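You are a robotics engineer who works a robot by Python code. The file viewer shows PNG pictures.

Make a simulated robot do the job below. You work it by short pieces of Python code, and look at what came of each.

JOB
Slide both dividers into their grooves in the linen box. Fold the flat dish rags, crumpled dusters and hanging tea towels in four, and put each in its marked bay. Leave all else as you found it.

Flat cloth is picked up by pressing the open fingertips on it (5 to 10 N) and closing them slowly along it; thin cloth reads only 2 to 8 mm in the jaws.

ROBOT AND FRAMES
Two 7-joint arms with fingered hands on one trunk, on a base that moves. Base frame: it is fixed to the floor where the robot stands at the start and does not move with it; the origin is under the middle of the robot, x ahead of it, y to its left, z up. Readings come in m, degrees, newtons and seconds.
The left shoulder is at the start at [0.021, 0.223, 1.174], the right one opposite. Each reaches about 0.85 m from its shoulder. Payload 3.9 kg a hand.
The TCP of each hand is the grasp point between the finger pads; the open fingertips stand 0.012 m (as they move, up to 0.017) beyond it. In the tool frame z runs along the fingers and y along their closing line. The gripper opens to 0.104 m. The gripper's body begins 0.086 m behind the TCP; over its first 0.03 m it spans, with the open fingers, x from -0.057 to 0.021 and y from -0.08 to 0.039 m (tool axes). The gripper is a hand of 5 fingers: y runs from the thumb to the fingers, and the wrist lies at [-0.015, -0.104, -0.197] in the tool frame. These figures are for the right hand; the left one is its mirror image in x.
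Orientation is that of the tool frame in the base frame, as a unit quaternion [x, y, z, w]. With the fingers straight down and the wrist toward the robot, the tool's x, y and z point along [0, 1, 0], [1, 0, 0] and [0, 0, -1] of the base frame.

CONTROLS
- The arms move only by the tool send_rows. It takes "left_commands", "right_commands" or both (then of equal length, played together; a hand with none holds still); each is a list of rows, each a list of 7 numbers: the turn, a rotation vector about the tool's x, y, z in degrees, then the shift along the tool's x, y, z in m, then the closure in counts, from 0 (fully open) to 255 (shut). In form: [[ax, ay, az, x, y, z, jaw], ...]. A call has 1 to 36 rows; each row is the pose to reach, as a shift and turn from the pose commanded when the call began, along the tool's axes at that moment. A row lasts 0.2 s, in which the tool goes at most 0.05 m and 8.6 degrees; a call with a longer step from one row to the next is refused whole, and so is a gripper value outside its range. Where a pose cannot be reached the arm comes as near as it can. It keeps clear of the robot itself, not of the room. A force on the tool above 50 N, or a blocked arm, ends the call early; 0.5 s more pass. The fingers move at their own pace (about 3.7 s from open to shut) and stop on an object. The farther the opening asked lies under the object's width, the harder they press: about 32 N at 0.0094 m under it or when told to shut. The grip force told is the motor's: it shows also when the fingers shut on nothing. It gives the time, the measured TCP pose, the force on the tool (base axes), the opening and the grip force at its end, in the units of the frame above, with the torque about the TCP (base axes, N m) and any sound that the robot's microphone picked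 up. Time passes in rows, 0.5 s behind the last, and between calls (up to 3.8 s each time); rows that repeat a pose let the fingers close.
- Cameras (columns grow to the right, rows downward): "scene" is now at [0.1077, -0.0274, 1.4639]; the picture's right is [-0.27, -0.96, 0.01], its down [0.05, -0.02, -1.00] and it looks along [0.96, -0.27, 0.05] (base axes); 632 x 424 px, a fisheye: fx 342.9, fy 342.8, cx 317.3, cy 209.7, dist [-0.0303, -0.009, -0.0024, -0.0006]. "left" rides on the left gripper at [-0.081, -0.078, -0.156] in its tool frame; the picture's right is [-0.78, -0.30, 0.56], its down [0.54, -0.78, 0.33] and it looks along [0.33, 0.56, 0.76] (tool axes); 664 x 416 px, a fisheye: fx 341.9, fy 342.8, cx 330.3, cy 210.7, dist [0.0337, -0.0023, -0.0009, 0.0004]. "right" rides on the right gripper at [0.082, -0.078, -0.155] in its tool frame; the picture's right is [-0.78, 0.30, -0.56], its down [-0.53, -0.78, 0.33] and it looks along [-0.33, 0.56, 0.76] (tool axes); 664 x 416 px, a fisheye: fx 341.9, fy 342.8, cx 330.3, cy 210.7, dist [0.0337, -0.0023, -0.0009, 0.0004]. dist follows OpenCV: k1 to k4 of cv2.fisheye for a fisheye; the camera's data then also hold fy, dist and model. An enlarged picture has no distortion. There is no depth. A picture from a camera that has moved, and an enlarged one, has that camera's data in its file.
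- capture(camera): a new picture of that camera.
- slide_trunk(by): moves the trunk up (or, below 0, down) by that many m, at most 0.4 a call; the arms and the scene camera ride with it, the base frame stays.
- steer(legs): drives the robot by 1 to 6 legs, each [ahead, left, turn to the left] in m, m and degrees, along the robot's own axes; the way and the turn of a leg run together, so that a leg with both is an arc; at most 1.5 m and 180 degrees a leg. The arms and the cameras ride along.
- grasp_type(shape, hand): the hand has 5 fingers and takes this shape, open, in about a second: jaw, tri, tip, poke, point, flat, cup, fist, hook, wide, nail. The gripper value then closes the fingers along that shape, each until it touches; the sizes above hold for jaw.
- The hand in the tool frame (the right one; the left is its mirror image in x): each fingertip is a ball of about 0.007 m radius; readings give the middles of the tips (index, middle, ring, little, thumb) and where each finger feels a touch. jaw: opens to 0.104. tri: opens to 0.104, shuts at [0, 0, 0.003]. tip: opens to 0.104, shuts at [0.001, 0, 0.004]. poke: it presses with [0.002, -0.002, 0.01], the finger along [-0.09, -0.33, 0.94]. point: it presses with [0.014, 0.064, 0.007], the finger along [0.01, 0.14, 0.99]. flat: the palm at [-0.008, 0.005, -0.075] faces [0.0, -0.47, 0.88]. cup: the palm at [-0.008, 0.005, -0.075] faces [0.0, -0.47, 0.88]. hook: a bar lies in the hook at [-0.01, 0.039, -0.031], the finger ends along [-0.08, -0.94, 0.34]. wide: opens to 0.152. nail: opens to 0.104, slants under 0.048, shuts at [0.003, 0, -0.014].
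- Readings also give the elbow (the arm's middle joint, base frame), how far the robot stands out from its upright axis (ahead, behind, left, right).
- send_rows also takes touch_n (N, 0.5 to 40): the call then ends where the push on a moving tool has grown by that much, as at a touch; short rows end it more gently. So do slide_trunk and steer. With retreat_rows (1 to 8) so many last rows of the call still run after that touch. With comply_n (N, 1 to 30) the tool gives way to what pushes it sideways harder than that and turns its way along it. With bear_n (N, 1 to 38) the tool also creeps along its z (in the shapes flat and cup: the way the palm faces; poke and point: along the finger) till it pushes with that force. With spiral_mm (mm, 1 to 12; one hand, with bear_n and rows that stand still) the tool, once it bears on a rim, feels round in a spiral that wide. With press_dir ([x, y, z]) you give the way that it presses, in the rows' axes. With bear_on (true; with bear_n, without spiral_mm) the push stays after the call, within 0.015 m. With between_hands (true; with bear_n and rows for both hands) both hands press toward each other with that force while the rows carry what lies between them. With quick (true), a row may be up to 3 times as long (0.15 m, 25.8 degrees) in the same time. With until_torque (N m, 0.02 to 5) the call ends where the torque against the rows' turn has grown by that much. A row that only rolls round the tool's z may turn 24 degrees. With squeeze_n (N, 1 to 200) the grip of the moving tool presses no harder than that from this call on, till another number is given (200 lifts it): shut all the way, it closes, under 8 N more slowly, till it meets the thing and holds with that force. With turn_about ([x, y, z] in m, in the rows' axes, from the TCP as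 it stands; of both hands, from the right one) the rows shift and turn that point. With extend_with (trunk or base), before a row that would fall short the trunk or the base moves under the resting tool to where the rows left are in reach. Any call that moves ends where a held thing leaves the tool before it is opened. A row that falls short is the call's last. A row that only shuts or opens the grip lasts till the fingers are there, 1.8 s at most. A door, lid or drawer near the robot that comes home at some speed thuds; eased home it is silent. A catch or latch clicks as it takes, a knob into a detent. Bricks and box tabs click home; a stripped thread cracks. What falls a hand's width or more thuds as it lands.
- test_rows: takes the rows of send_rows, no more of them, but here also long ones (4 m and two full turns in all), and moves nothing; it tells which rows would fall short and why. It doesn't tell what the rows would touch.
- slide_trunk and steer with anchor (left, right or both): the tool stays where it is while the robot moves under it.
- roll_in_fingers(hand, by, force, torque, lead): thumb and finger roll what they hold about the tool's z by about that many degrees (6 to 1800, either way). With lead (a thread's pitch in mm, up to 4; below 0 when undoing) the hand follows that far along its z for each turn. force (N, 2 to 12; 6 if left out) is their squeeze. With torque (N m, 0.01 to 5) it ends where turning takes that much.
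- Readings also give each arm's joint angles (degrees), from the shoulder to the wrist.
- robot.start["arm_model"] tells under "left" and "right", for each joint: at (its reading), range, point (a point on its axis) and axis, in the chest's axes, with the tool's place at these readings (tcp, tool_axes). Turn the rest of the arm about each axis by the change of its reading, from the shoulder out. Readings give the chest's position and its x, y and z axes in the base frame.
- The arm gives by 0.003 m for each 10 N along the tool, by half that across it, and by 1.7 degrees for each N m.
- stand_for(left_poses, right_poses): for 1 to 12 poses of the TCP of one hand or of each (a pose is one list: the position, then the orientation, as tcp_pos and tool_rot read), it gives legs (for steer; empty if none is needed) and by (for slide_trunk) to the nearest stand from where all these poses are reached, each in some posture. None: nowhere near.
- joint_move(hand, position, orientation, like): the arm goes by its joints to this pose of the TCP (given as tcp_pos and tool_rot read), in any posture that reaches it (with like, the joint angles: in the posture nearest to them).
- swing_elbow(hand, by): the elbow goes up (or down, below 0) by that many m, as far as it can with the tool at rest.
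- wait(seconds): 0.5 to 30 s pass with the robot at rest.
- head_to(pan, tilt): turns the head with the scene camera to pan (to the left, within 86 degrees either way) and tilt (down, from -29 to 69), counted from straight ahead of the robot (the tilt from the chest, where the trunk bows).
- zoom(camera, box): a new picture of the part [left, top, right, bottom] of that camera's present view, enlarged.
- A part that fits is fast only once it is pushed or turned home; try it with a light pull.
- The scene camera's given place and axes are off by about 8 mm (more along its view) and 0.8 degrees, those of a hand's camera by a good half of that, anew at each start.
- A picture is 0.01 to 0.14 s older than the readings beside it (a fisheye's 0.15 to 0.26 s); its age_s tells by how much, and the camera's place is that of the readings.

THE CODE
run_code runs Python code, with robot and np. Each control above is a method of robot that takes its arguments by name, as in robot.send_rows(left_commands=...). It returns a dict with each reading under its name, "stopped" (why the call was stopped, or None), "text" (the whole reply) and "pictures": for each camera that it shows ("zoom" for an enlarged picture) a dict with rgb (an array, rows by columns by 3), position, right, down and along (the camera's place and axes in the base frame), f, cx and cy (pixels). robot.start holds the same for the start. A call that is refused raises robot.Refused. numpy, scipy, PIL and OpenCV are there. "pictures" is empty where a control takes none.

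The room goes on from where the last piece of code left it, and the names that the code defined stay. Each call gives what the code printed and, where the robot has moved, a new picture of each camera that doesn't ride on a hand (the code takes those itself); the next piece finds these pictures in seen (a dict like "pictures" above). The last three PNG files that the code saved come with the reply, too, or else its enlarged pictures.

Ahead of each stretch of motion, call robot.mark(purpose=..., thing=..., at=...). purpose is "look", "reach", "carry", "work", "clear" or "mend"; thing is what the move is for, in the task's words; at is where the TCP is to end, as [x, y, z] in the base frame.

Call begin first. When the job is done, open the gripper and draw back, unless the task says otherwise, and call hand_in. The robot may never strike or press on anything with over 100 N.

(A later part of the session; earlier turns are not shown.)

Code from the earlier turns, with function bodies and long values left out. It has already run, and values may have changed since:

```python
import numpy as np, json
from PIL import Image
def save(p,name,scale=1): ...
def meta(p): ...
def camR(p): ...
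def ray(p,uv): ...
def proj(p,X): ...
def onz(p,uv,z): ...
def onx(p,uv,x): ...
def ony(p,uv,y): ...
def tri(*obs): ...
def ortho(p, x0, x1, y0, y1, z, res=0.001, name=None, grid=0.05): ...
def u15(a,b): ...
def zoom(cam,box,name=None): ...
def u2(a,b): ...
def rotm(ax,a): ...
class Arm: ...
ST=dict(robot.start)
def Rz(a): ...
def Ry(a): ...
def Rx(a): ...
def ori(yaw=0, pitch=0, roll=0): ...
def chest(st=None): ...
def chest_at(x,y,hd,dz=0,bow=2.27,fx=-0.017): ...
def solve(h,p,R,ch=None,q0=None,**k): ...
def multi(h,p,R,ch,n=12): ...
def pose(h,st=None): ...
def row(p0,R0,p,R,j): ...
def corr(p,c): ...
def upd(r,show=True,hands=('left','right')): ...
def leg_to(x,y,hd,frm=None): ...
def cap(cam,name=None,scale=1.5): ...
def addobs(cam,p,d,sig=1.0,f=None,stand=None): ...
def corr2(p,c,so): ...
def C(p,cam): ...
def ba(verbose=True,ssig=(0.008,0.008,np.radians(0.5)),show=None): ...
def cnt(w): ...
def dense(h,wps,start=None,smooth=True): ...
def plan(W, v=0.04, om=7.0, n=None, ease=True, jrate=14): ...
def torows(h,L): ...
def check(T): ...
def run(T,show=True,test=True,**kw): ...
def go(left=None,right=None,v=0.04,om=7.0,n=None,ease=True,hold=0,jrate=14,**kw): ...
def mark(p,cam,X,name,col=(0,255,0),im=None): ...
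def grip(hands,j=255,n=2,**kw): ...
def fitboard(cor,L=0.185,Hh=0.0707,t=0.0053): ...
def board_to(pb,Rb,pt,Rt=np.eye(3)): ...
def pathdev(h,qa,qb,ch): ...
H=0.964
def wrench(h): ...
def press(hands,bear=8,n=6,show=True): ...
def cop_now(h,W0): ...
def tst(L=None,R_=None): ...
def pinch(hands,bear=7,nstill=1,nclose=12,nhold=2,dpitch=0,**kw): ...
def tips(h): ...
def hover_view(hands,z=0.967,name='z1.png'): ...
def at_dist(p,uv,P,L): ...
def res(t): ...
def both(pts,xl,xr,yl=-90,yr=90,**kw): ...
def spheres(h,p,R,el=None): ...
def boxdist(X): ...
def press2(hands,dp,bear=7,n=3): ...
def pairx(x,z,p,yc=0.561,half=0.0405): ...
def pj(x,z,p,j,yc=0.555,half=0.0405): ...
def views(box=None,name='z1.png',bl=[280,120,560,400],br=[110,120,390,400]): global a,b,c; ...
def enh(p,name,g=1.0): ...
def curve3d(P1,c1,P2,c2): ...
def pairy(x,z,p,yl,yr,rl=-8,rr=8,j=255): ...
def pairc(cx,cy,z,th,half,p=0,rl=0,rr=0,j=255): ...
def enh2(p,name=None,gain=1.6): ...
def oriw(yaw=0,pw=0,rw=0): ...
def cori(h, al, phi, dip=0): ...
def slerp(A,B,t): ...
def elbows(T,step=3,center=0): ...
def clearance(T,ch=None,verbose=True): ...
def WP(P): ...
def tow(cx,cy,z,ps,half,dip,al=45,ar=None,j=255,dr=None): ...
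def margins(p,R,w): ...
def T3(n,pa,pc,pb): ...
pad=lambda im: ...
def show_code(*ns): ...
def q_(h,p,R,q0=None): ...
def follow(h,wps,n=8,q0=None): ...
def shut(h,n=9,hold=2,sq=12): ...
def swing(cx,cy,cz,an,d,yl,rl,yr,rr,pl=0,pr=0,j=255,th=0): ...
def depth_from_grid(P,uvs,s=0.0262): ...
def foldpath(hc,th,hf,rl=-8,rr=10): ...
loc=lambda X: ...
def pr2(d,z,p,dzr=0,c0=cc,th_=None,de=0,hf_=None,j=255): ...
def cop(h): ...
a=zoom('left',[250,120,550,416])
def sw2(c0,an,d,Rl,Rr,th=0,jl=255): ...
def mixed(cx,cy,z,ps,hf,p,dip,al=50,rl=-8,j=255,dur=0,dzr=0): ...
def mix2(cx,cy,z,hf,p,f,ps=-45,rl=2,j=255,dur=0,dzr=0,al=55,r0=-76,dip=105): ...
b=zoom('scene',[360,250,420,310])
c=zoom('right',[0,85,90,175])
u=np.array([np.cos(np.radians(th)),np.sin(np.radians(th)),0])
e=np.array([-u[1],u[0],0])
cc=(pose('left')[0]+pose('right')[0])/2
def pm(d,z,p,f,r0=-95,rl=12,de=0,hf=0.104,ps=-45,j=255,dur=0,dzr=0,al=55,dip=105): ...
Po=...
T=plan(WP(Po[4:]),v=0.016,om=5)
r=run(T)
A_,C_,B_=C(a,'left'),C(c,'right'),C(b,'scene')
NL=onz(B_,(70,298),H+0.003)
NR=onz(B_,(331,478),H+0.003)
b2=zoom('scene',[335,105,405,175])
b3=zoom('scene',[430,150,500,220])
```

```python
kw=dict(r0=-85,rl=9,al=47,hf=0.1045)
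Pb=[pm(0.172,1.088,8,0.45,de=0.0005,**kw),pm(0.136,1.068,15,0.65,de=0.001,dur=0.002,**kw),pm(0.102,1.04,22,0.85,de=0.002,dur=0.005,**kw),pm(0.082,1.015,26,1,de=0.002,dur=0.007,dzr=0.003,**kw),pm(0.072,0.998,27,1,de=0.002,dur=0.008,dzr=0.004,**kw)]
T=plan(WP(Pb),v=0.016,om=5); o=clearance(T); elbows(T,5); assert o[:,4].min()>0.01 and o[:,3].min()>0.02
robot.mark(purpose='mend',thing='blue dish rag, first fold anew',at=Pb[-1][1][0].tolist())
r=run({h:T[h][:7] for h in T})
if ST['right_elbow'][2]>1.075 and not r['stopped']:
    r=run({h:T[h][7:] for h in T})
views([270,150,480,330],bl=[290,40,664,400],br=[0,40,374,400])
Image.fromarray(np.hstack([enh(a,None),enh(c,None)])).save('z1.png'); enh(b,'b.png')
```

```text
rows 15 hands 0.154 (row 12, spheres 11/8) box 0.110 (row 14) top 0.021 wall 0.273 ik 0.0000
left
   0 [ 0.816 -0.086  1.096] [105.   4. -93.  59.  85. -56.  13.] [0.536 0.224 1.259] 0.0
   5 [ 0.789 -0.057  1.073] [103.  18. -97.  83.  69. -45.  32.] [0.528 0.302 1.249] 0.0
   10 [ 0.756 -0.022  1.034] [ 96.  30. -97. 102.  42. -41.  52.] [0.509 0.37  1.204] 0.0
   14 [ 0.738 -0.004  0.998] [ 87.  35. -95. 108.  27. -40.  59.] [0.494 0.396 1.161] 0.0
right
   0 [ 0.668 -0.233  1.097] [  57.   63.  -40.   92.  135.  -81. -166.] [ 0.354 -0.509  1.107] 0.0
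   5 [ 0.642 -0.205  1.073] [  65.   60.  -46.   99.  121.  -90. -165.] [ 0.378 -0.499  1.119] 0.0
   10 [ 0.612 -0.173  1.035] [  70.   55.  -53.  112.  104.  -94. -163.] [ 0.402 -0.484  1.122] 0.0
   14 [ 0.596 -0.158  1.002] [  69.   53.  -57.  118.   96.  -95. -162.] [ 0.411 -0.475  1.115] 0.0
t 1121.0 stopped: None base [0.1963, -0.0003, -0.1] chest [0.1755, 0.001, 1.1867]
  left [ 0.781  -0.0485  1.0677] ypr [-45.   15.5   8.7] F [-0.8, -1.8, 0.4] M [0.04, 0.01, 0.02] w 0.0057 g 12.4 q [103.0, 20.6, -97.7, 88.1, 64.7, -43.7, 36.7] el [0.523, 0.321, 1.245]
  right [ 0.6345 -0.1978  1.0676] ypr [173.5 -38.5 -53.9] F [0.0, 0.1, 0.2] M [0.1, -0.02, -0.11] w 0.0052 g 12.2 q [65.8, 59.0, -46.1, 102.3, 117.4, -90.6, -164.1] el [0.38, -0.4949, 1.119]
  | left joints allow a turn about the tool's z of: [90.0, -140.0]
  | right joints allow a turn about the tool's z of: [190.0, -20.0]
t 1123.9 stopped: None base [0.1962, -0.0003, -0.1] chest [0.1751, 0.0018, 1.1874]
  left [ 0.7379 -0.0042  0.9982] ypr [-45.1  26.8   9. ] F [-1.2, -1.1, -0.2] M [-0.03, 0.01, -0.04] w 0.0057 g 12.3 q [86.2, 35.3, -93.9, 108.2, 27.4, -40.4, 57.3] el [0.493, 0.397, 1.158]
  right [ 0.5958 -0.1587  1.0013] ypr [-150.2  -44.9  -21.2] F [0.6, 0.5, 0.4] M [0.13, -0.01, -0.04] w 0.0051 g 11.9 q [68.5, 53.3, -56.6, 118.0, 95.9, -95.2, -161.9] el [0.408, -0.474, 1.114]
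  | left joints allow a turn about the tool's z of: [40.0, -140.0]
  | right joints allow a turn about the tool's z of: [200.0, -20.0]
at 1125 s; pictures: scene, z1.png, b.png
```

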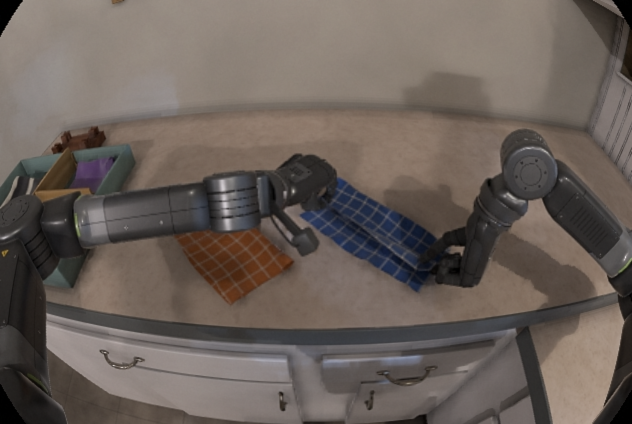

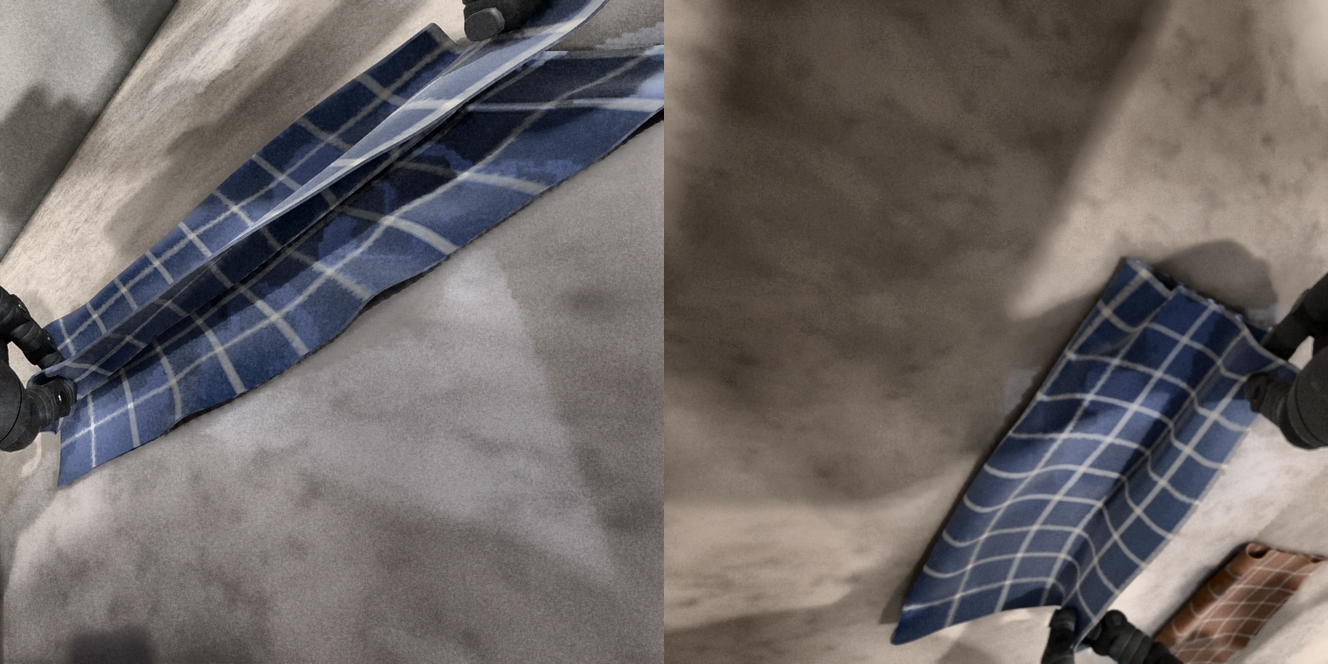

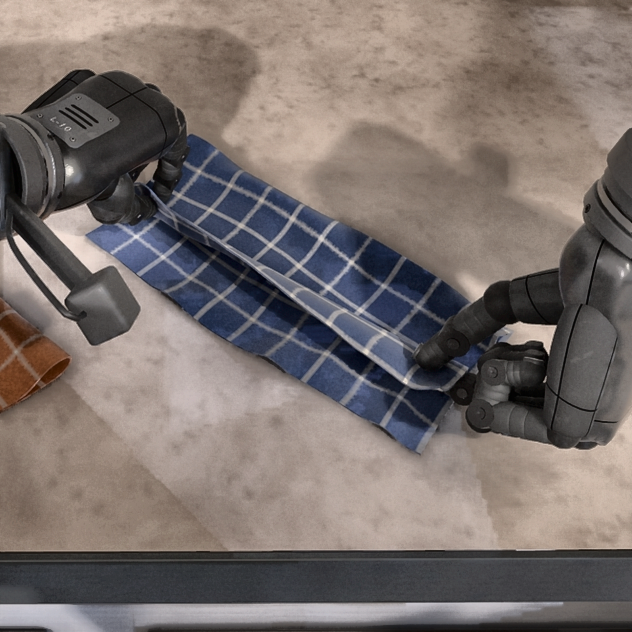

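```python
A_,C_,B_=C(a,'left'),C(c,'right'),C(b,'scene')
print('hem',loc(onz(B_,(85,235),H+0.003)),loc(onz(B_,(419,455),H+0.003)))
for n,pb,pc in (('a2',(228,181),(985,577)),('a3',(262,200),(1003,548)),('a4',(294,218),(1019,518)),('a5',(322,238),(1044,484)),('a6',(352,261),None),('a7',(385,285),None),('a8',(420,307),None),('b2',(210,210),None),('b4',(272,249),None),('b6',(330,290),None),('b7',(363,312),None),('b8',(398,330),None),('foldL',(190,135),(895,643))):
    print(n,loc(onz(B_,pb,0.973)),loc(onz(B_,pb,0.980)))
b2=zoom('scene',[310,165,450,300]); enh(b2,'b.png')
o=ortho(C_,0.54,0.86,-0.26,0.06,0.975,res=0.0005,name='o.png')
```

```text
hem [0.0377 0.1362 0.967 ] [ 0.0498 -0.1198  0.967 ]
a2 [0.1435 0.0988 0.973 ] [0.1371 0.0939 0.98  ]
a3 [0.1449 0.0686 0.973 ] [0.1385 0.0642 0.98  ]
a4 [0.1461 0.0414 0.973 ] [0.1397 0.0374 0.98  ]
a5 [0.1437 0.016  0.973 ] [0.1374 0.0124 0.98  ]
a6 [ 0.1402 -0.0108  0.973 ] [ 0.1339 -0.0139  0.98  ]
a7 [ 0.1374 -0.0381  0.973 ] [ 0.1312 -0.0407  0.98  ]
a8 [ 0.1371 -0.064   0.973 ] [ 0.1308 -0.0662  0.98  ]
b2 [0.1116 0.0878 0.973 ] [0.1057 0.0831 0.98  ]
b4 [0.1121 0.0334 0.973 ] [0.1062 0.0295 0.98  ]
b6 [ 0.1093 -0.0157  0.973 ] [ 0.1035 -0.0187  0.98  ]
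b7 [ 0.1088 -0.0411  0.973 ] [ 0.103  -0.0438  0.98  ]
b8 [ 0.1118 -0.0645  0.973 ] [ 0.1059 -0.0668  0.98  ]
foldL [0.1635 0.154  0.973 ] [0.1568 0.1482 0.98  ]
at 1129 s; pictures: b.png, o.png
```

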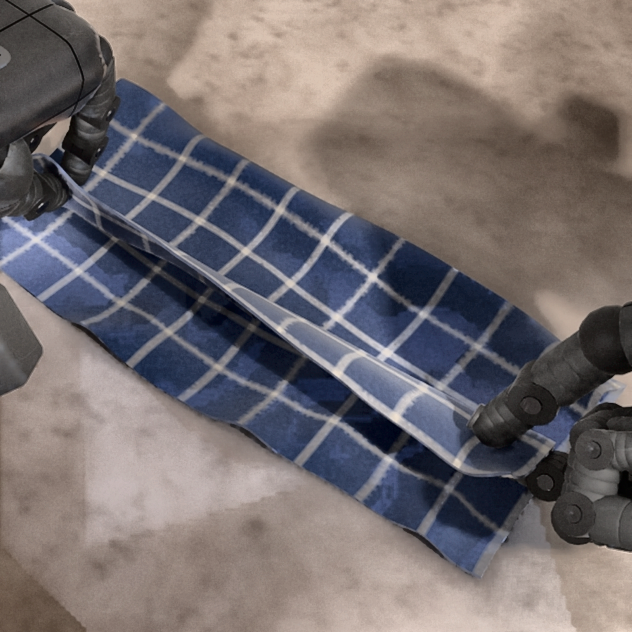

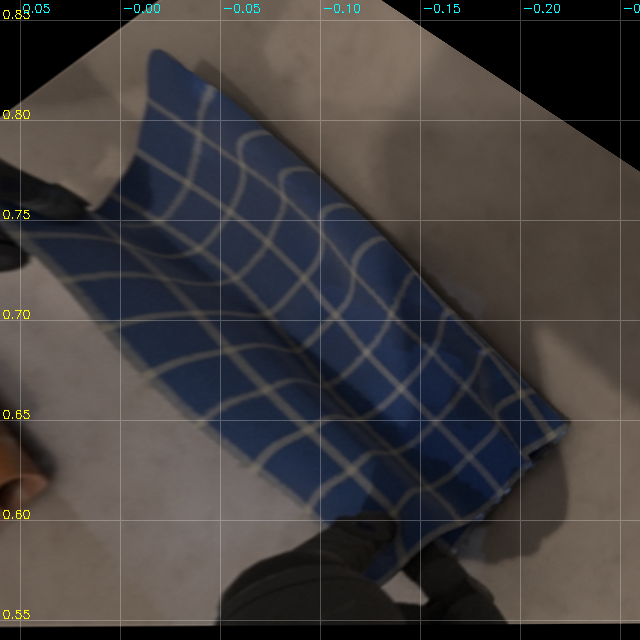

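```python
kw=dict(r0=-85,rl=9,al=47)
P1=[pm(0.076,0.992,26,1,de=0.002,dur=0.014,dzr=0.006,hf=0.1038,**kw)]
robot.mark(purpose='mend',thing='blue dish rag, first fold anew',at=P1[-1][1][0].tolist())
r=go(left=[P1[0][0]],right=[P1[0][1]],v=0.008,om=3)
def at_(d,e_,z): return np.r_[(cc+d*u+e_*e)[:2],z]
j=cnt(0.026); j2=cnt(0.034)
RR0=P1[0][1][1]; RR1=Rz(-45)@cori('right',40,0,100); RR2=Rz(-45)@cori('right',25,0,95)
Lw=[(at_(0.076,0.106,0.994),ori(-45,26,9),j),(at_(0.063,0.107,1.003),ori(-45,22,8),j2),(at_(0.053,0.108,1.026),ori(-43,14,4),j2),(at_(0.065,0.108,1.075),ori(-30,2,-6),j2)]
Rw=[(at_(0.090,-0.103,1.0),RR0,cnt(0.02)),(at_(0.078,-0.128,1.002),RR0,cnt(0.022)),(at_(0.068,-0.15,1.018),RR1,j),(at_(0.07,-0.155,1.075),RR2,j2)]
T=plan({'left':Lw,'right':Rw},v=0.016,om=5); o=clearance(T); elbows(T,6); assert o[:,0].min()>0.02 and o[:,3].min()>0.012 and o[:,4].min()>0.008
robot.mark(purpose='clear',thing='blue dish rag',at=Rw[-1][0].tolist())
r=run(T,squeeze_n=15)
views([270,150,480,330],bl=[290,100,664,416],br=[0,100,374,416])
Image.fromarray(np.hstack([enh(a,None),enh(c,None)])).save('z1.png'); enh(b,'b.png')
```

```text
t 1130.1 stopped: None base [0.1963, -0.0003, -0.1] chest [0.1754, 0.0017, 1.1858]
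  left [ 0.7408 -0.0073  0.9918] ypr [-45.   26.2   9. ] F [-0.8, -0.9, 0.2] M [0.0, 0.0, 0.0] w 0.0057 g 11.8 q [87.3, 34.2, -95.5, 107.0, 27.8, -40.0, 58.0] el [0.496, 0.392, 1.161]
  right [ 0.603  -0.164   0.9983] ypr [-150.2  -44.9  -21.2] F [0.1, 0.2, 0.1] M [0.12, -0.02, -0.05] w 0.0051 g 12.4 q [68.5, 53.4, -56.6, 116.4, 95.8, -95.4, -163.6] el [0.408, -0.475, 1.113]
  | left joints allow a turn about the tool's z of: [40.0, -140.0]
  | right joints allow a turn about the tool's z of: [200.0, -10.0]
rows 14 hands 0.116 (row 13, spheres 11/10) box 0.109 (row 0) top 0.017 wall 0.345 ik 0.0000
left
   0 [ 0.741 -0.007  0.992] [ 87.  34. -95. 107.  28. -40.  58.] [0.498 0.391 1.16 ] 0.0
   6 [0.734 0.001 1.001] [ 91.  35. -97. 108.  36. -40.  55.] [0.496 0.395 1.181] 0.0
   12 [0.732 0.004 1.07 ] [108.  28. -99.  94.  83. -53.  42.] [0.505 0.358 1.265] 0.0
   13 [0.734 0.002 1.075] [108.  26. -99.  92.  84. -54.  43.] [0.507 0.352 1.268] 0.0
right
   0 [ 0.603 -0.164  0.998] [  68.   53.  -57.  116.   96.  -95. -164.] [ 0.408 -0.475  1.112] 0.0
   6 [ 0.581 -0.172  1.001] [  67.   57.  -55.  121.   97.  -95. -163.] [ 0.392 -0.488  1.116] 0.0
   12 [ 0.552 -0.188  1.067] [  93.   48.  -71.  117.  110. -114. -151.] [ 0.445 -0.453  1.198] 0.0
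   13 [ 0.552 -0.188  1.075] [  97.   47.  -75.  116.  113. -114. -152.] [ 0.447 -0.45   1.213] 0.0
t 1133.7 stopped: None base [0.1962, -0.0003, -0.1] chest [0.1757, 0.0017, 1.1856]
  left [0.7341 0.0019 1.0744] ypr [-30.    1.8  -6.2] F [0.3, -0.2, 0.3] M [0.05, 0.06, -0.01] w 0.0323 g 0.1 q [108.0, 26.7, -97.8, 91.9, 84.0, -54.5, 43.0] el [0.506, 0.354, 1.266]
  right [ 0.5521 -0.1879  1.0743] ypr [-137.3  -25.1   -5.6] F [-0.6, -0.3, 0.2] M [0.06, -0.05, -0.03] w 0.0343 g 0.0 q [98.1, 47.6, -75.5, 116.1, 112.9, -113.4, -151.7] el [0.4451, -0.45, 1.216]
  | left joints allow a turn about the tool's z of: [100.0, -130.0]
  | right joints allow a turn about the tool's z of: [190.0, -30.0]
at 1134 s; pictures: scene, z1.png, b.png
```

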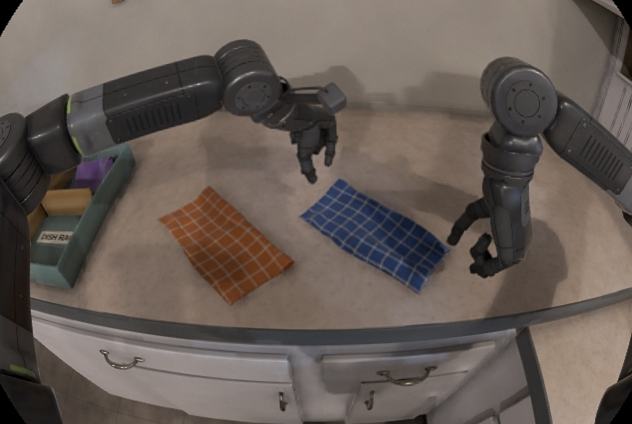

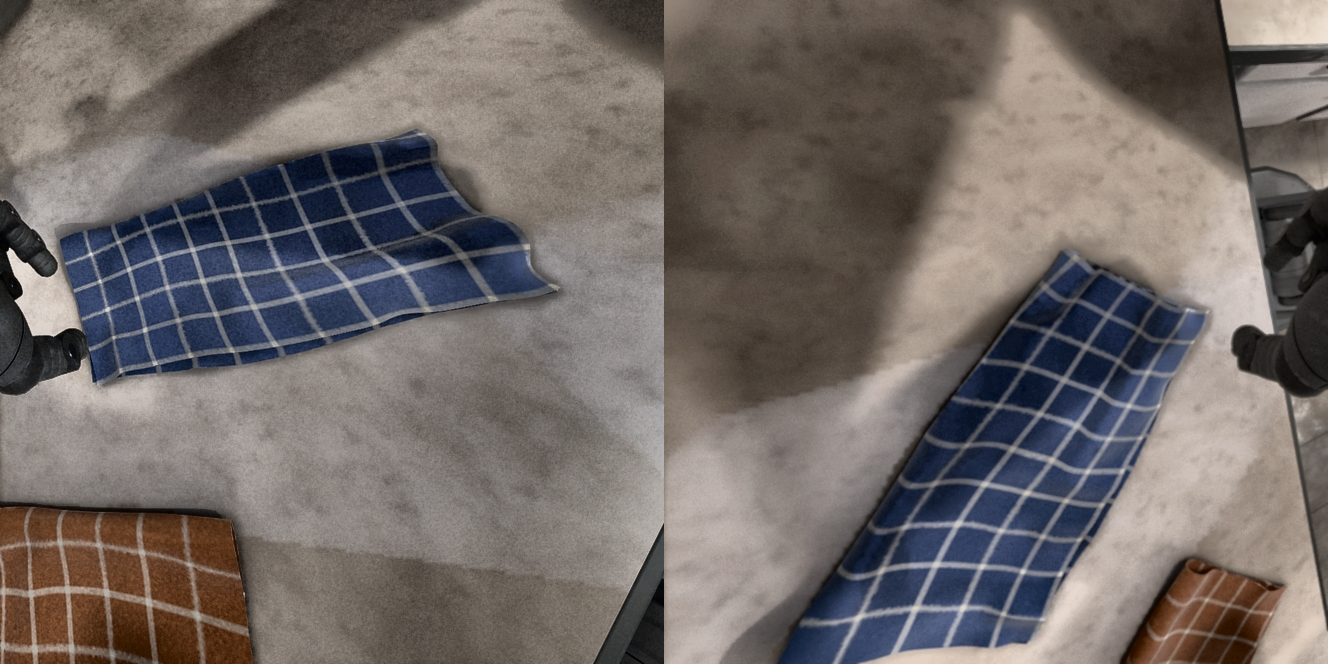

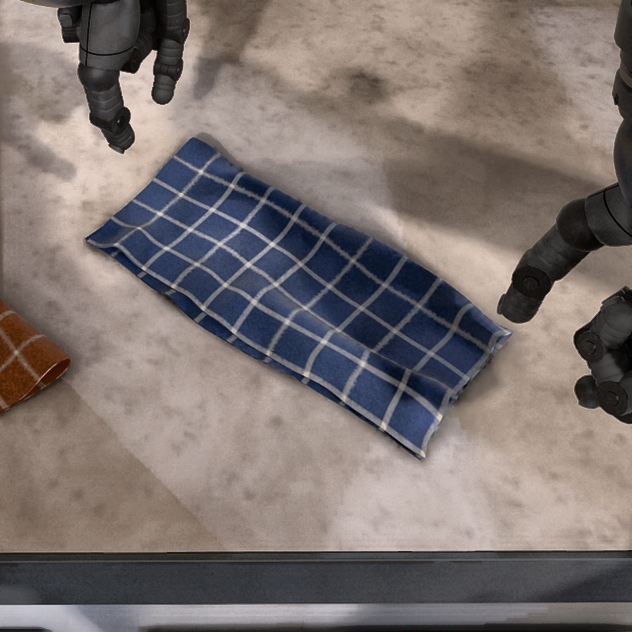

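```python
A_,C_,B_=C(a,'left'),C(c,'right'),C(b,'scene')
BH={'fl':onz(B_,(85,240),0.970),'fr':onz(B_,(423,457),0.971),'kl':onz(B_,(193,137),0.975),'kr':onz(B_,(511,334),0.978)}
print({k:(v.round(4).tolist(),loc(v)[:2].tolist()) for k,v in BH.items()})
print('left cam',[loc(onz(A_,uv,z))[:2].tolist() for uv,z in (((93,383),0.968),((558,290),0.971),((60,239),0.974),((420,131),0.978))])
o=ortho(A_,0.52,0.86,-0.26,0.08,0.972,res=0.0005,name='o.png')
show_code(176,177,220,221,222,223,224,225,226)
```

```text
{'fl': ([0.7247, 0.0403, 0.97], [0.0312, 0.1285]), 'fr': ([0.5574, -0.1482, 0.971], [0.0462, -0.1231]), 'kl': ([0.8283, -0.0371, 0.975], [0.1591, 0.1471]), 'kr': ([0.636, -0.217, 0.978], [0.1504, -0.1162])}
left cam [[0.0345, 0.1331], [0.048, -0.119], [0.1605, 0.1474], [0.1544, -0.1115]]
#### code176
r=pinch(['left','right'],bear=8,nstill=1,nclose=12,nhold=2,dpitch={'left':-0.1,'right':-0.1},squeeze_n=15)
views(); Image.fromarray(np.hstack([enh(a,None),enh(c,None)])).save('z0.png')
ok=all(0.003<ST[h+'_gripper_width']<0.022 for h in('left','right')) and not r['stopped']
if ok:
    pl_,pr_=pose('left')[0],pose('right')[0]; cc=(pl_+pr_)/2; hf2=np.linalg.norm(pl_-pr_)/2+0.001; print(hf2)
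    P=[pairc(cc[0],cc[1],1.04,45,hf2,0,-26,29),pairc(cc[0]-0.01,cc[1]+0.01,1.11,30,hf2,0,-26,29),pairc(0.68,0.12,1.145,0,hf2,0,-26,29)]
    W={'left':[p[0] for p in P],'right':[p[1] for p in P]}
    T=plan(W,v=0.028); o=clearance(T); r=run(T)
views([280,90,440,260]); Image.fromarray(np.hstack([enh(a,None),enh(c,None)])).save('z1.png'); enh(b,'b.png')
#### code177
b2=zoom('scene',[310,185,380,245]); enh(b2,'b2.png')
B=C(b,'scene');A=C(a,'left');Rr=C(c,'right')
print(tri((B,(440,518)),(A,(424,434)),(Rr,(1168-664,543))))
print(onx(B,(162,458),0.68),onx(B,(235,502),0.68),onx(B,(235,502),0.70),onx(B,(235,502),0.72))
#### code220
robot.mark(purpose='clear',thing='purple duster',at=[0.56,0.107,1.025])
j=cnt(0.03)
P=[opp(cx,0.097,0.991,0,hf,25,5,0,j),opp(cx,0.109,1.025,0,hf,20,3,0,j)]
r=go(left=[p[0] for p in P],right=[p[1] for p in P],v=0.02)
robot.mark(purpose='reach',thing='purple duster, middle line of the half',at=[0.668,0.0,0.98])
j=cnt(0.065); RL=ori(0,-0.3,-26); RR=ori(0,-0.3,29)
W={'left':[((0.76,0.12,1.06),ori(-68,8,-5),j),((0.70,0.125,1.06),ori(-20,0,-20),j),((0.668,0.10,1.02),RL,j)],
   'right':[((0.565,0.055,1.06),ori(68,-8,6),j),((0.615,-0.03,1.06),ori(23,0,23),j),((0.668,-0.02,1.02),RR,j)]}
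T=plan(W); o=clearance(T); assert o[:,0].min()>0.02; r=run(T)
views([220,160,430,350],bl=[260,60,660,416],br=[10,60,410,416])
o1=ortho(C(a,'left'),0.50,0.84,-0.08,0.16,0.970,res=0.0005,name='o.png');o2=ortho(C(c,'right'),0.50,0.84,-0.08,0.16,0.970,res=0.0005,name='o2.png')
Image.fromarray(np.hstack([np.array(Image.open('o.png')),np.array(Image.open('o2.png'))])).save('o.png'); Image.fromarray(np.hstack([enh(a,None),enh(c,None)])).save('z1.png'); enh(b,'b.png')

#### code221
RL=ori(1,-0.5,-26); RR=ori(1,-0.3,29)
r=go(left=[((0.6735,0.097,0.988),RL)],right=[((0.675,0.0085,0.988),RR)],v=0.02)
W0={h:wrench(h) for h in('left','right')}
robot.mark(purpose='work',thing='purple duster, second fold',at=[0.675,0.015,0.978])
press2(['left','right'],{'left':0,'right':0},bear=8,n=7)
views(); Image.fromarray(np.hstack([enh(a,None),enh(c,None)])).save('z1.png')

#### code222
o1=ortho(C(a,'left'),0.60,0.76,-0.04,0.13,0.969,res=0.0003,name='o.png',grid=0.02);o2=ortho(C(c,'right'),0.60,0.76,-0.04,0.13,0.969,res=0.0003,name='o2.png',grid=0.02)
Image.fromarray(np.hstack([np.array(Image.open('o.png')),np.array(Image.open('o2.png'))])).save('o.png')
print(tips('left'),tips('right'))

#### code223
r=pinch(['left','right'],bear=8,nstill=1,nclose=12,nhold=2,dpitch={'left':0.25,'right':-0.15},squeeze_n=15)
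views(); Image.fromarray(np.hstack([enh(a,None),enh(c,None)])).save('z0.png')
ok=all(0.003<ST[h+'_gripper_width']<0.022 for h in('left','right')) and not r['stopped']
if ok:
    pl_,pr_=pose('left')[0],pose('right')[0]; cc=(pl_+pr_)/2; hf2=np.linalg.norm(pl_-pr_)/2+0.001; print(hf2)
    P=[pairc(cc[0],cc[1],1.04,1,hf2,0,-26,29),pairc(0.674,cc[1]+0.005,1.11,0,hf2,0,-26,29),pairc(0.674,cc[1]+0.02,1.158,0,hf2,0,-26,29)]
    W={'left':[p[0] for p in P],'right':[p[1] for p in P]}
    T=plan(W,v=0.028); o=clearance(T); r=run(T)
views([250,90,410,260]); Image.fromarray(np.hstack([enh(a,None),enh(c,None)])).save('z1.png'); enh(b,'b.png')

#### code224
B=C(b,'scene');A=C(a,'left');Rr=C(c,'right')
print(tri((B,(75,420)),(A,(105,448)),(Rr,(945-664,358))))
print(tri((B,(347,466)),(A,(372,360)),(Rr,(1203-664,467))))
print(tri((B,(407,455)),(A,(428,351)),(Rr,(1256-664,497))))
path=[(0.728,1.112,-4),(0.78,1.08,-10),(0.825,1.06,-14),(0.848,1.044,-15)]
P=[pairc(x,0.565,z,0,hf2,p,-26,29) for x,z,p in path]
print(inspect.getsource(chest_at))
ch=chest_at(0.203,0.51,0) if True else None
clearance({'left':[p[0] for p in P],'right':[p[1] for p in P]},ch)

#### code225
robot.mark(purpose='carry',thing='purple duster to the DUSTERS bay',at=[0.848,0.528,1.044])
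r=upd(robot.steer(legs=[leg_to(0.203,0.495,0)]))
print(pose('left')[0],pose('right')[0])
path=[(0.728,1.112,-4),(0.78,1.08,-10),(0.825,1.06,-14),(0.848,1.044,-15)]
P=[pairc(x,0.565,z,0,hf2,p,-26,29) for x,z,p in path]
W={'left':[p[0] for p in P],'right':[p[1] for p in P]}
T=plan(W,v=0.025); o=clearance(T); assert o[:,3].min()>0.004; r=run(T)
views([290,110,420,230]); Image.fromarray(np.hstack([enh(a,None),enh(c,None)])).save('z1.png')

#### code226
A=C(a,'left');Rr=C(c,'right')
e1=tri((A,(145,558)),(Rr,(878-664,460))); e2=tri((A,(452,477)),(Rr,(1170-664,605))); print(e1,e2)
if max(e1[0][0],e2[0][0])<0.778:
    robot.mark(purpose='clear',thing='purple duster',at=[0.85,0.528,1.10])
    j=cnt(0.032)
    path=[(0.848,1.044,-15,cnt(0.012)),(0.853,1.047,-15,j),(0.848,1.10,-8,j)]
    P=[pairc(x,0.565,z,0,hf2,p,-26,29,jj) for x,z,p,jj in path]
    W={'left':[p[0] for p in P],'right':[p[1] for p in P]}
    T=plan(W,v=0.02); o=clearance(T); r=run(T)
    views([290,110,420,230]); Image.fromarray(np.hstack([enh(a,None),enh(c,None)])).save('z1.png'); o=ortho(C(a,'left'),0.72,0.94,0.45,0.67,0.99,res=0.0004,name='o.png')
at 1134 s; pictures: o.png
```

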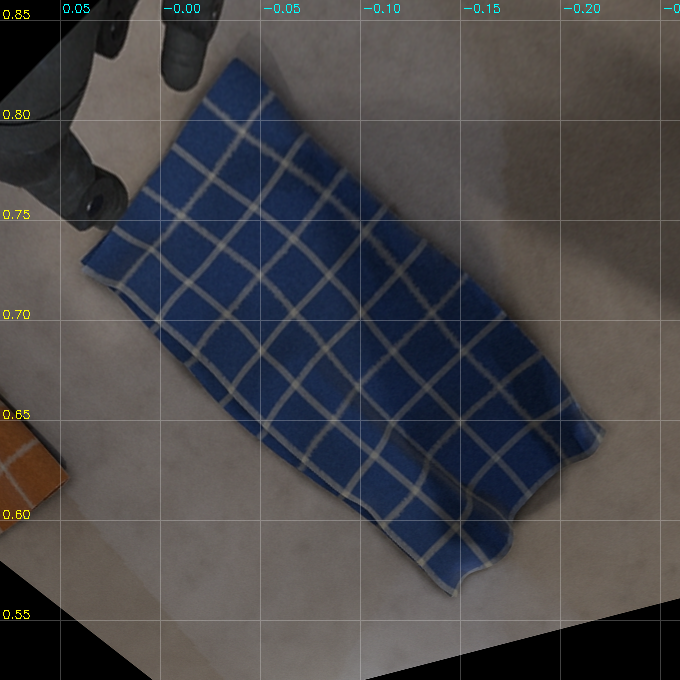

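```python
m0=np.array([0.644,-0.051]); m1=np.array([0.74,-0.132]); u2=(m1-m0)/np.linalg.norm(m1-m0); yw2=np.degrees(np.arctan2(u2[1],u2[0]))+90; print(yw2)
pl_=m0+0.029*u2; pr_=m0+0.103*u2
j=cnt(0.065); RL=ori(yw2,-0.5,-26); RR=ori(yw2,-0.3,29)
Lw=[((0.715,0.0,1.075),ori(-10,0,-14),cnt(0.045)),((0.685,-0.015,1.07),ori(15,0,-22),cnt(0.055)),((*(pl_-0.04*u2),1.045),ori(40,0,-26),j),((*(pl_-0.022*u2),1.018),RL,j)]
Rw=[((0.60,-0.20,1.08),ori(170,-12,6),cnt(0.045)),((0.68,-0.20,1.075),ori(115,-4,18),cnt(0.055)),((*(pr_+0.04*u2),1.045),ori(68,0,27),j),((*(pr_+0.022*u2),1.018),RR,j)]
print(tst(Lw[:2],Rw[:2]),follow('left',[w[:2] for w in Lw]+[((*pl_,0.978),RL)]),follow('right',[w[:2] for w in Rw]+[((*pr_,0.978),RR)]))
T=plan({'left':Lw,'right':Rw},v=0.035,om=7.5); o=clearance(T); elbows(T,7)
print(robot.test_rows(**{h+'_commands':torows(h,T[h][:36]) for h in T})['text'][:200])
```

```text
49.84400037508067
every row is in reach ([102.0, 0.0, -106.0, 100.0, 60.0, -94.0, 161.0], np.float64(0.0), [0.54, 0.21, 1.24]) ([91.0, 40.0, -96.0, 74.0, 131.0, -57.0, -21.0], np.float64(0.0001), [0.48, -0.42, 1.18])
rows 27 hands 0.070 (row 26, spheres 11/11) box 0.217 (row 0) top 0.068 wall 0.267 ik 0.0001
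left
   0 [0.733 0.002 1.074] [108.  27. -98.  92.  84. -55.  44.] [0.507 0.353 1.266] 0.0
   7 [0.718 0.    1.075] [110.  27. -99.  98.  77. -58.  70.] [0.503 0.357 1.275] 0.0
   14 [ 0.694 -0.01   1.072] [ 111.   26. -100.  108.   66.  -67.  105.] [0.504 0.349 1.281] 0.0
   21 [ 0.642 -0.036  1.055] [ 111.   14. -101.  115.   62.  -89.  145.] [0.522 0.285 1.288] 0.0
   26 [ 0.649 -0.056  1.018] [ 107.    3. -103.  105.   64.  -97.  161.] [0.534 0.223 1.265] 0.0
right
   0 [ 0.554 -0.189  1.075] [  98.   47.  -76.  115.  113. -114. -149.] [ 0.448 -0.449  1.217] 0.0
   7 [ 0.594 -0.2    1.08 ] [ 103.   39.  -86.   95.  120. -114. -110.] [ 0.475 -0.412  1.239] 0.0
   14 [ 0.659 -0.2    1.077] [ 102.   31.  -92.   64.  129. -111.  -82.] [ 0.501 -0.372  1.235] 0.0
   21 [ 0.744 -0.158  1.056] [ 97.  22. -92.  35. 136. -97. -55.] [ 0.524 -0.325  1.21 ] 0.0
   26 [ 0.74  -0.132  1.018] [ 95.  38. -95.  68. 133. -63. -22.] [ 0.482 -0.41   1.196] 0.0
right hand would fall short: row 27 (row 27: joint 6, 7 at its end (1 is at the shoulder); short by 0.003 m and 187.0 degrees; another posture of the arm reaches the last pose; with extend_with the ro
at 1134 s; pictures: scene
```

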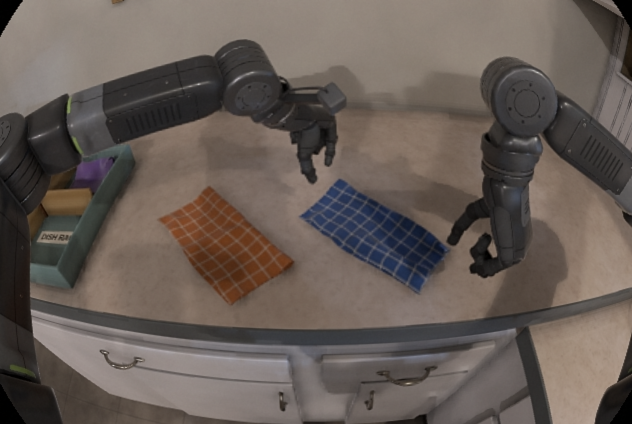

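```python
robot.mark(purpose='mend',thing='blue dish rag, middle line of the half',at=[pr_[0],pr_[1],0.978])
r=run({h:T[h][:14] for h in T}); assert not r['stopped']
r=run({h:T[h][14:] for h in T})
views([270,150,480,330],bl=[260,60,660,416],br=[10,60,410,416])
o1=ortho(C(a,'left'),0.54,0.86,-0.24,0.08,0.971,res=0.0005,name='o.png');o2=ortho(C(c,'right'),0.54,0.86,-0.24,0.08,0.971,res=0.0005,name='o2.png')
Image.fromarray(np.hstack([np.array(Image.open('o.png')),np.array(Image.open('o2.png'))])).save('o.png'); Image.fromarray(np.hstack([enh(a,None),enh(c,None)])).save('z1.png'); enh(b,'b.png')
```

```text
t 1137.0 stopped: None base [0.1963, -0.0003, -0.1] chest [0.1763, 0.0018, 1.1863]
  left [ 0.6983 -0.0073  1.0733] ypr [  5.    0.6 -19.1] F [0.2, -0.4, 0.0] M [0.05, 0.02, 0.0] w 0.05 g 0.0 q [111.1, 26.6, -100.4, 106.8, 67.0, -65.4, 100.1] el [0.501, 0.353, 1.282]
  right [ 0.6476 -0.2006  1.0778] ypr [135.6  -6.   13.7] F [0.0, -0.3, 0.2] M [0.03, -0.04, -0.04] w 0.0513 g 0.1 q [111.1, 30.7, -107.8, 68.6, 137.5, -105.5, -91.5] el [0.489, -0.373, 1.2759]
  | left joints allow a turn about the tool's z of: [220.0, -120.0]
  | right joints allow a turn about the tool's z of: [270.0, -50.0]
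t 1140.1 stopped: None base [0.1962, -0.0003, -0.1] chest [0.1761, 0.0011, 1.1864]
  left [ 0.6492 -0.0554  1.0176] ypr [ 49.9  -0.7 -25.8] F [0.0, -0.2, -0.1] M [0.02, -0.02, 0.02] w 0.0662 g 0.0 q [106.2, 3.5, -102.2, 105.7, 63.6, -98.1, 160.5] el [0.534, 0.225, 1.263]
  right [ 0.7399 -0.1313  1.0185] ypr [50.1 -0.2 28.6] F [0.5, -0.4, 0.1] M [0.04, 0.06, 0.03] w 0.064 g 0.1 q [97.4, 38.2, -100.2, 68.4, 137.1, -61.3, -23.4] el [0.481, -0.409, 1.209]
  | left joints allow a turn about the tool's z of: [360.0, -20.0]
  | right joints allow a turn about the tool's z of: [150.0, -50.0]
at 1140 s; pictures: scene, o.png, z1.png, b.png
```

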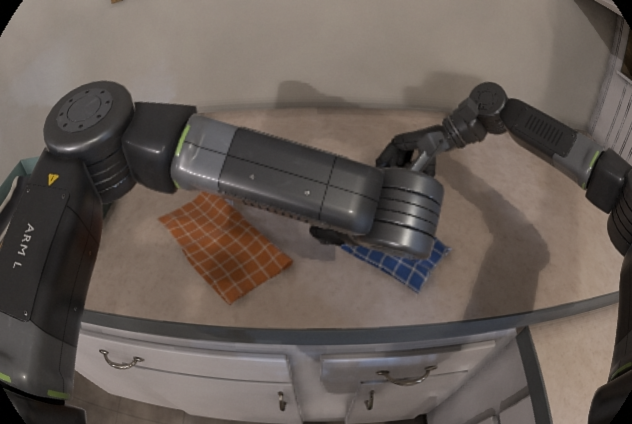

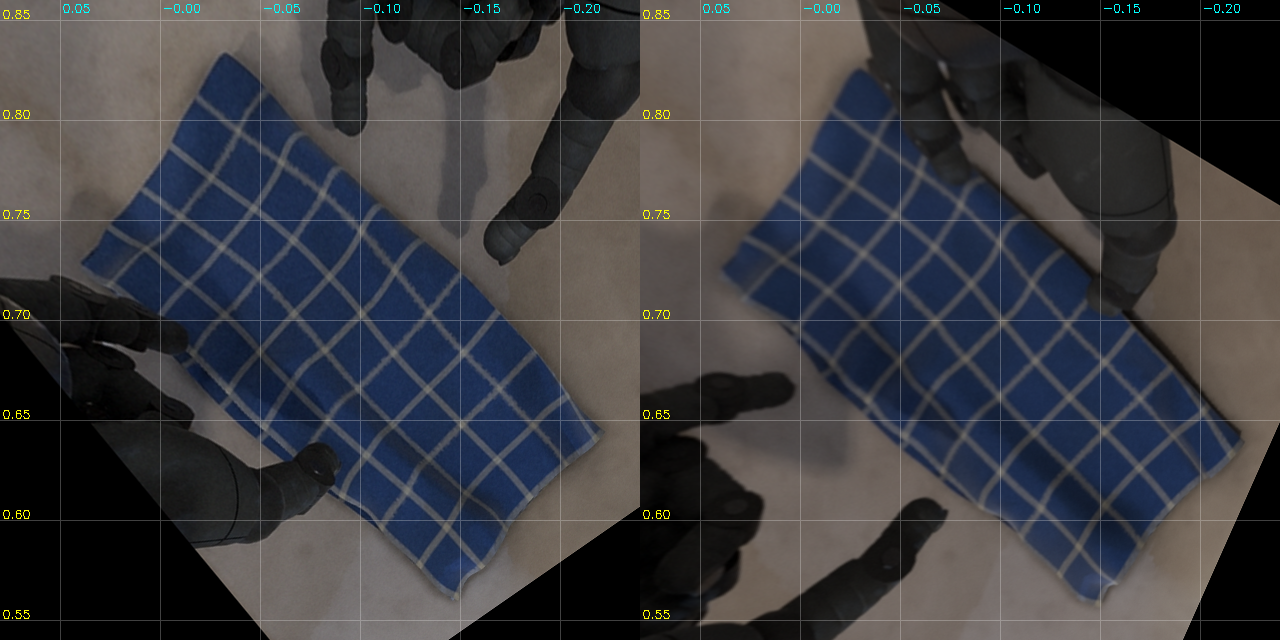

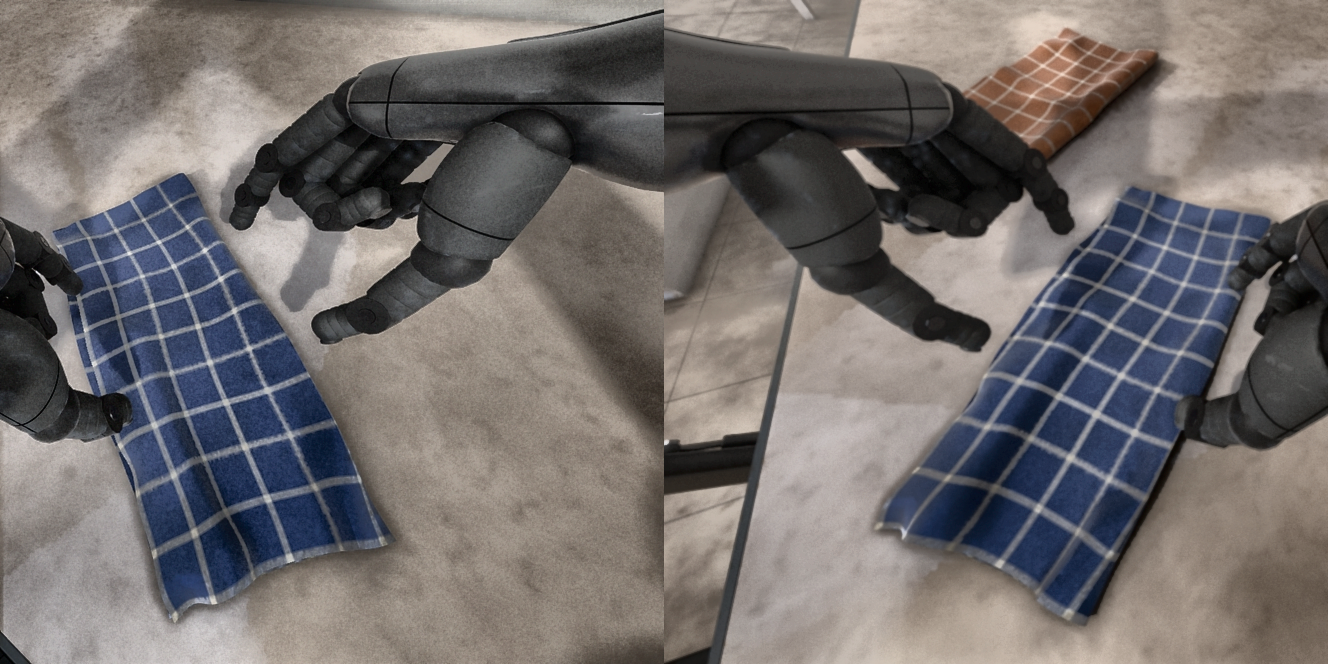

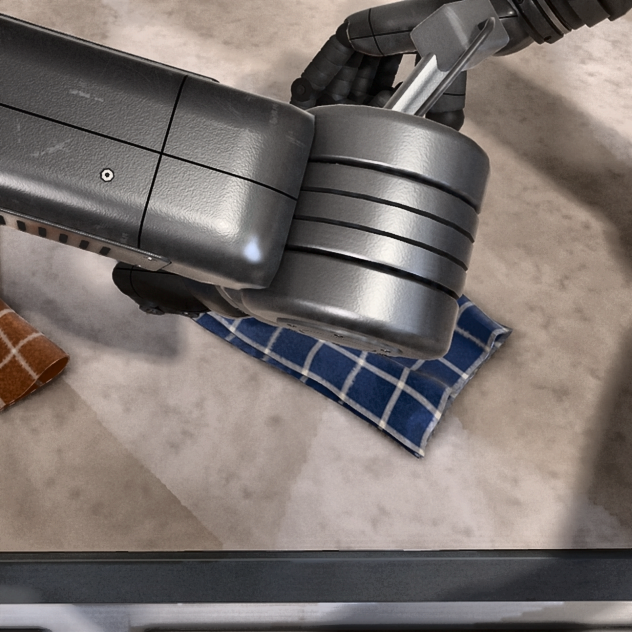

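```python
r=go(left=[((*(pl_-0.007*u2),0.989),RL)],right=[((*(pr_+0.007*u2),0.989),RR)],v=0.02)
W0={h:wrench(h) for h in('left','right')}
robot.mark(purpose='mend',thing='blue dish rag, second fold anew',at=[pr_[0],pr_[1],0.978])
press2(['left','right'],{'left':0,'right':0},bear=8,n=7)
views(); Image.fromarray(np.hstack([enh(a,None),enh(c,None)])).save('z1.png')
print(tips('left')[[0,4]],tips('right')[[0,4]])
```

```text
t 1142.0 stopped: None base [0.1963, -0.0003, -0.1] chest [0.176, 0.0008, 1.1864]
  left [ 0.6606 -0.0657  0.9896] ypr [ 49.8  -0.4 -26. ] F [-0.1, 0.1, -0.2] M [0.0, -0.03, -0.02] w 0.0662 g 0.0 q [103.6, 1.2, -105.4, 102.0, 60.6, -95.5, 161.0] el [0.537, 0.211, 1.248]
  right [ 0.7279 -0.1219  0.9898] ypr [49.5 -0.4 29.1] F [0.5, -0.6, 0.2] M [0.03, 0.05, 0.02] w 0.064 g 0.0 q [94.7, 39.2, -100.5, 72.5, 135.4, -57.0, -22.1] el [0.478, -0.414, 1.196]
  | left joints allow a turn about the tool's z of: [360.0, -30.0]
  | right joints allow a turn about the tool's z of: [150.0, -50.0]
t 1143.6 stopped: None base [0.1962, -0.0003, -0.1] chest [0.174, 0.0012, 1.1866]
  left [ 0.6653 -0.0701  0.9782] ypr [ 49.9  -0.3 -26.3] F [-1.7, 1.4, 8.2] M [0.02, 0.03, 0.02] w 0.0661 g 0.1 q [102.0, 0.2, -106.3, 99.9, 59.1, -94.5, 160.8] el [0.538, 0.206, 1.238]
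  right [ 0.7216 -0.1157  0.978 ] ypr [49.4 -0.1 29.1] F [1.7, -1.7, 6.7] M [0.1, 0.01, 0.03] w 0.064 g 0.1 q [93.3, 39.5, -100.4, 74.2, 134.5, -54.7, -21.8] el [0.477, -0.415, 1.189]
  | left_mean force: [-0.24, 0.16, 1.95]
  | left_touch: [[0.0046, 0.0431, 0.0113], -, -, -, [0.005, -0.0436, 0.0109]]
  | right_mean force: [0.99, -0.84, 1.93]
  | right_touch: [-, -, -, -, [-0.0054, -0.0443, 0.0109]]
  | left joints allow a turn about the tool's z of: [360.0, -30.0]
  | right joints allow a turn about the tool's z of: [160.0, -60.0]
left F [-1.6  1.3  8.4] cop [ 0.0063 -0.0028]
right F [ 1.2 -1.1  6.5] cop [0.0021 0.0122]
[[ 0.6919 -0.0418  0.974 ]
 [ 0.6414 -0.102   0.9757]] [[ 0.7458 -0.0847  0.975 ]
 [ 0.6936 -0.1461  0.9758]]
at 1144 s; pictures: scene, z1.png
```

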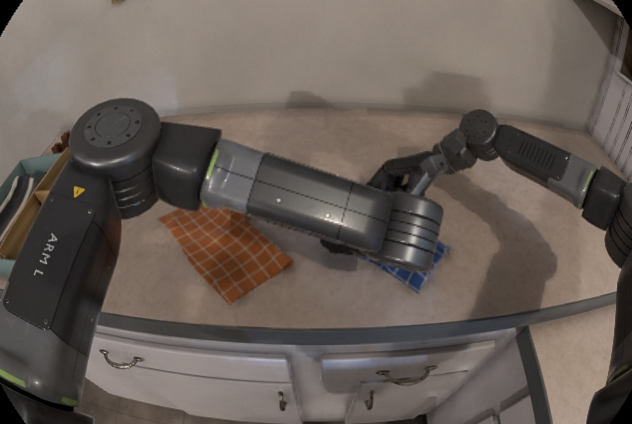

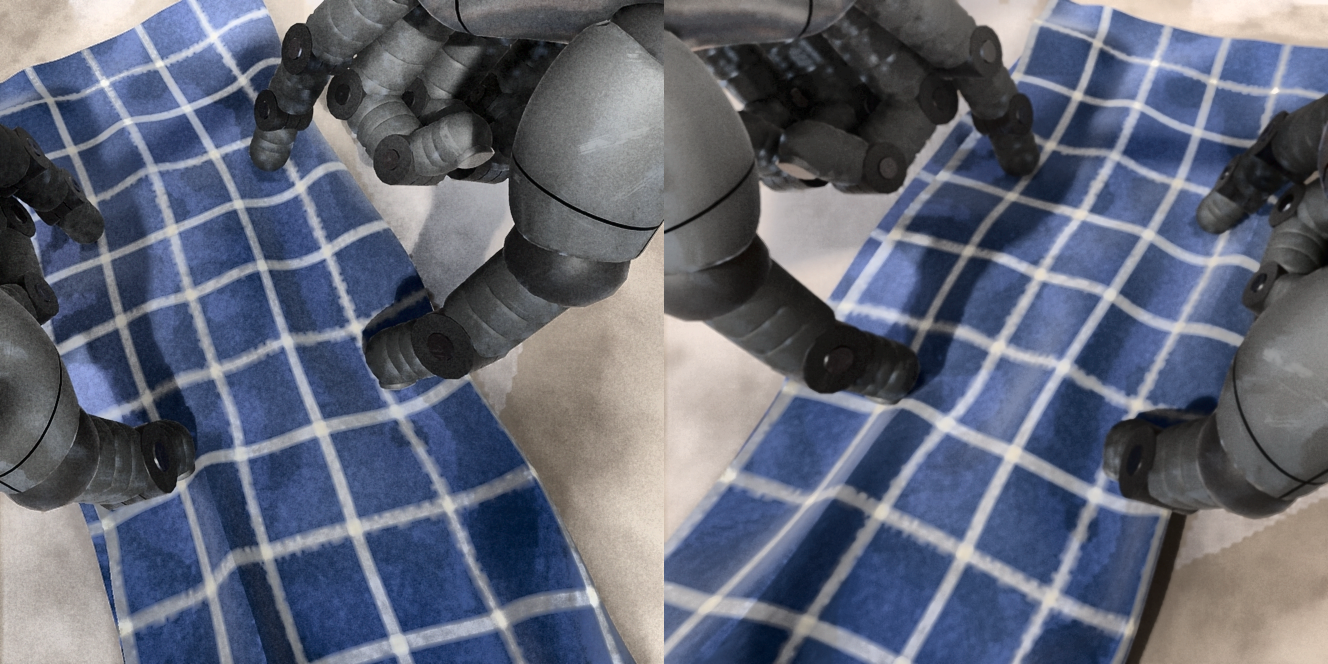

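```python
r=pinch(['left','right'],bear=8,nstill=1,nclose=12,nhold=2,dpitch={'left':-0.05,'right':0.22},squeeze_n=15)
views(); Image.fromarray(np.hstack([enh(a,None),enh(c,None)])).save('z0.png')
ok=all(0.003<ST[h+'_gripper_width']<0.022 for h in('left','right')) and not r['stopped']
if ok:
    pl_,pr_=pose('left')[0],pose('right')[0]; c2=(pl_+pr_)/2; hf2=np.linalg.norm(pl_-pr_)/2+0.001; print(hf2)
    P=[pairc(c2[0],c2[1],1.04,50,hf2,0,-26,29),pairc(c2[0],c2[1]+0.02,1.115,36,hf2,0,-26,29),pairc(0.71,-0.0,1.16,0,hf2,0,-26,29)]
    T=plan(WP(P),v=0.026,om=5); o=clearance(T); r=run(T)
views([270,70,430,240]); Image.fromarray(np.hstack([enh(a,None),enh(c,None)])).save('z1.png'); enh(b,'b.png')
```

```text
t 1152.3 stopped: None base [0.1963, -0.0003, -0.1] chest [0.1742, 0.0011, 1.1865]
  left [ 0.6683 -0.0716  0.9764] ypr [ 50.   -0.4 -26.4] F [-0.9, 1.6, 9.8] M [0.04, -0.03, 0.02] w 0.0128 g 14.9 q [101.5, 0.1, -106.2, 99.1, 58.6, -94.4, 160.5] el [0.5381, 0.205, 1.236]
  right [ 0.7206 -0.1149  0.9761] ypr [49.3  0.2 29.2] F [1.8, -2.0, 7.4] M [0.04, 0.06, 0.0] w 0.0114 g 14.9 q [92.8, 39.8, -100.0, 74.6, 134.2, -54.3, -21.7] el [0.476, -0.4159, 1.187]
  | left_mean force: [-0.03, 0.02, 8.05]
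  | right_mean force: [0.75, -0.92, 8.02]
  | right_touch: [-, -, -, -, [-0.0032, -0.009, 0.0099]]
  | left joints allow a turn about the tool's z of: [360.0, -30.0]
  | right joints allow a turn about the tool's z of: [160.0, -60.0]
left tips [-0.0015, 0.0085, 0.0015] [-0.0014, -0.0084, 0.0011]
right tips [0.0017, 0.0078, 0.0026] [0.0029, -0.0071, 0.0013]
0.03494948453216927
rows 15 hands 0.021 (row 0, spheres 11/11) box 0.217 (row 14) top 0.037 wall 0.329 ik 0.0000
t 1156.6 stopped: None base [0.1962, -0.0003, -0.1] chest [0.1754, 0.0026, 1.1869]
  left [0.7099 0.0352 1.1545] ypr [  0.1  -0.2 -25.8] F [0.1, -0.1, -0.2] M [0.01, -0.01, -0.01] w 0.0059 g 6.3 q [109.5, 36.7, -87.3, 103.0, 78.9, -65.3, 81.2] el [0.477, 0.404, 1.271]
  right [ 0.7097 -0.0333  1.1549] ypr [ 0.2 -0.2 28.6] F [0.1, -0.5, 0.0] M [0.05, 0.05, 0.01] w 0.005 g 6.5 q [136.7, 31.3, -124.4, 103.5, 97.7, -36.7, 81.9] el [0.424, -0.378, 1.382]
  | left joints allow a turn about the tool's z of: [150.0, -130.0]
  | right joints allow a turn about the tool's z of: [130.0, -160.0]
at 1157 s; pictures: scene, z0.png, z1.png, b.png
```

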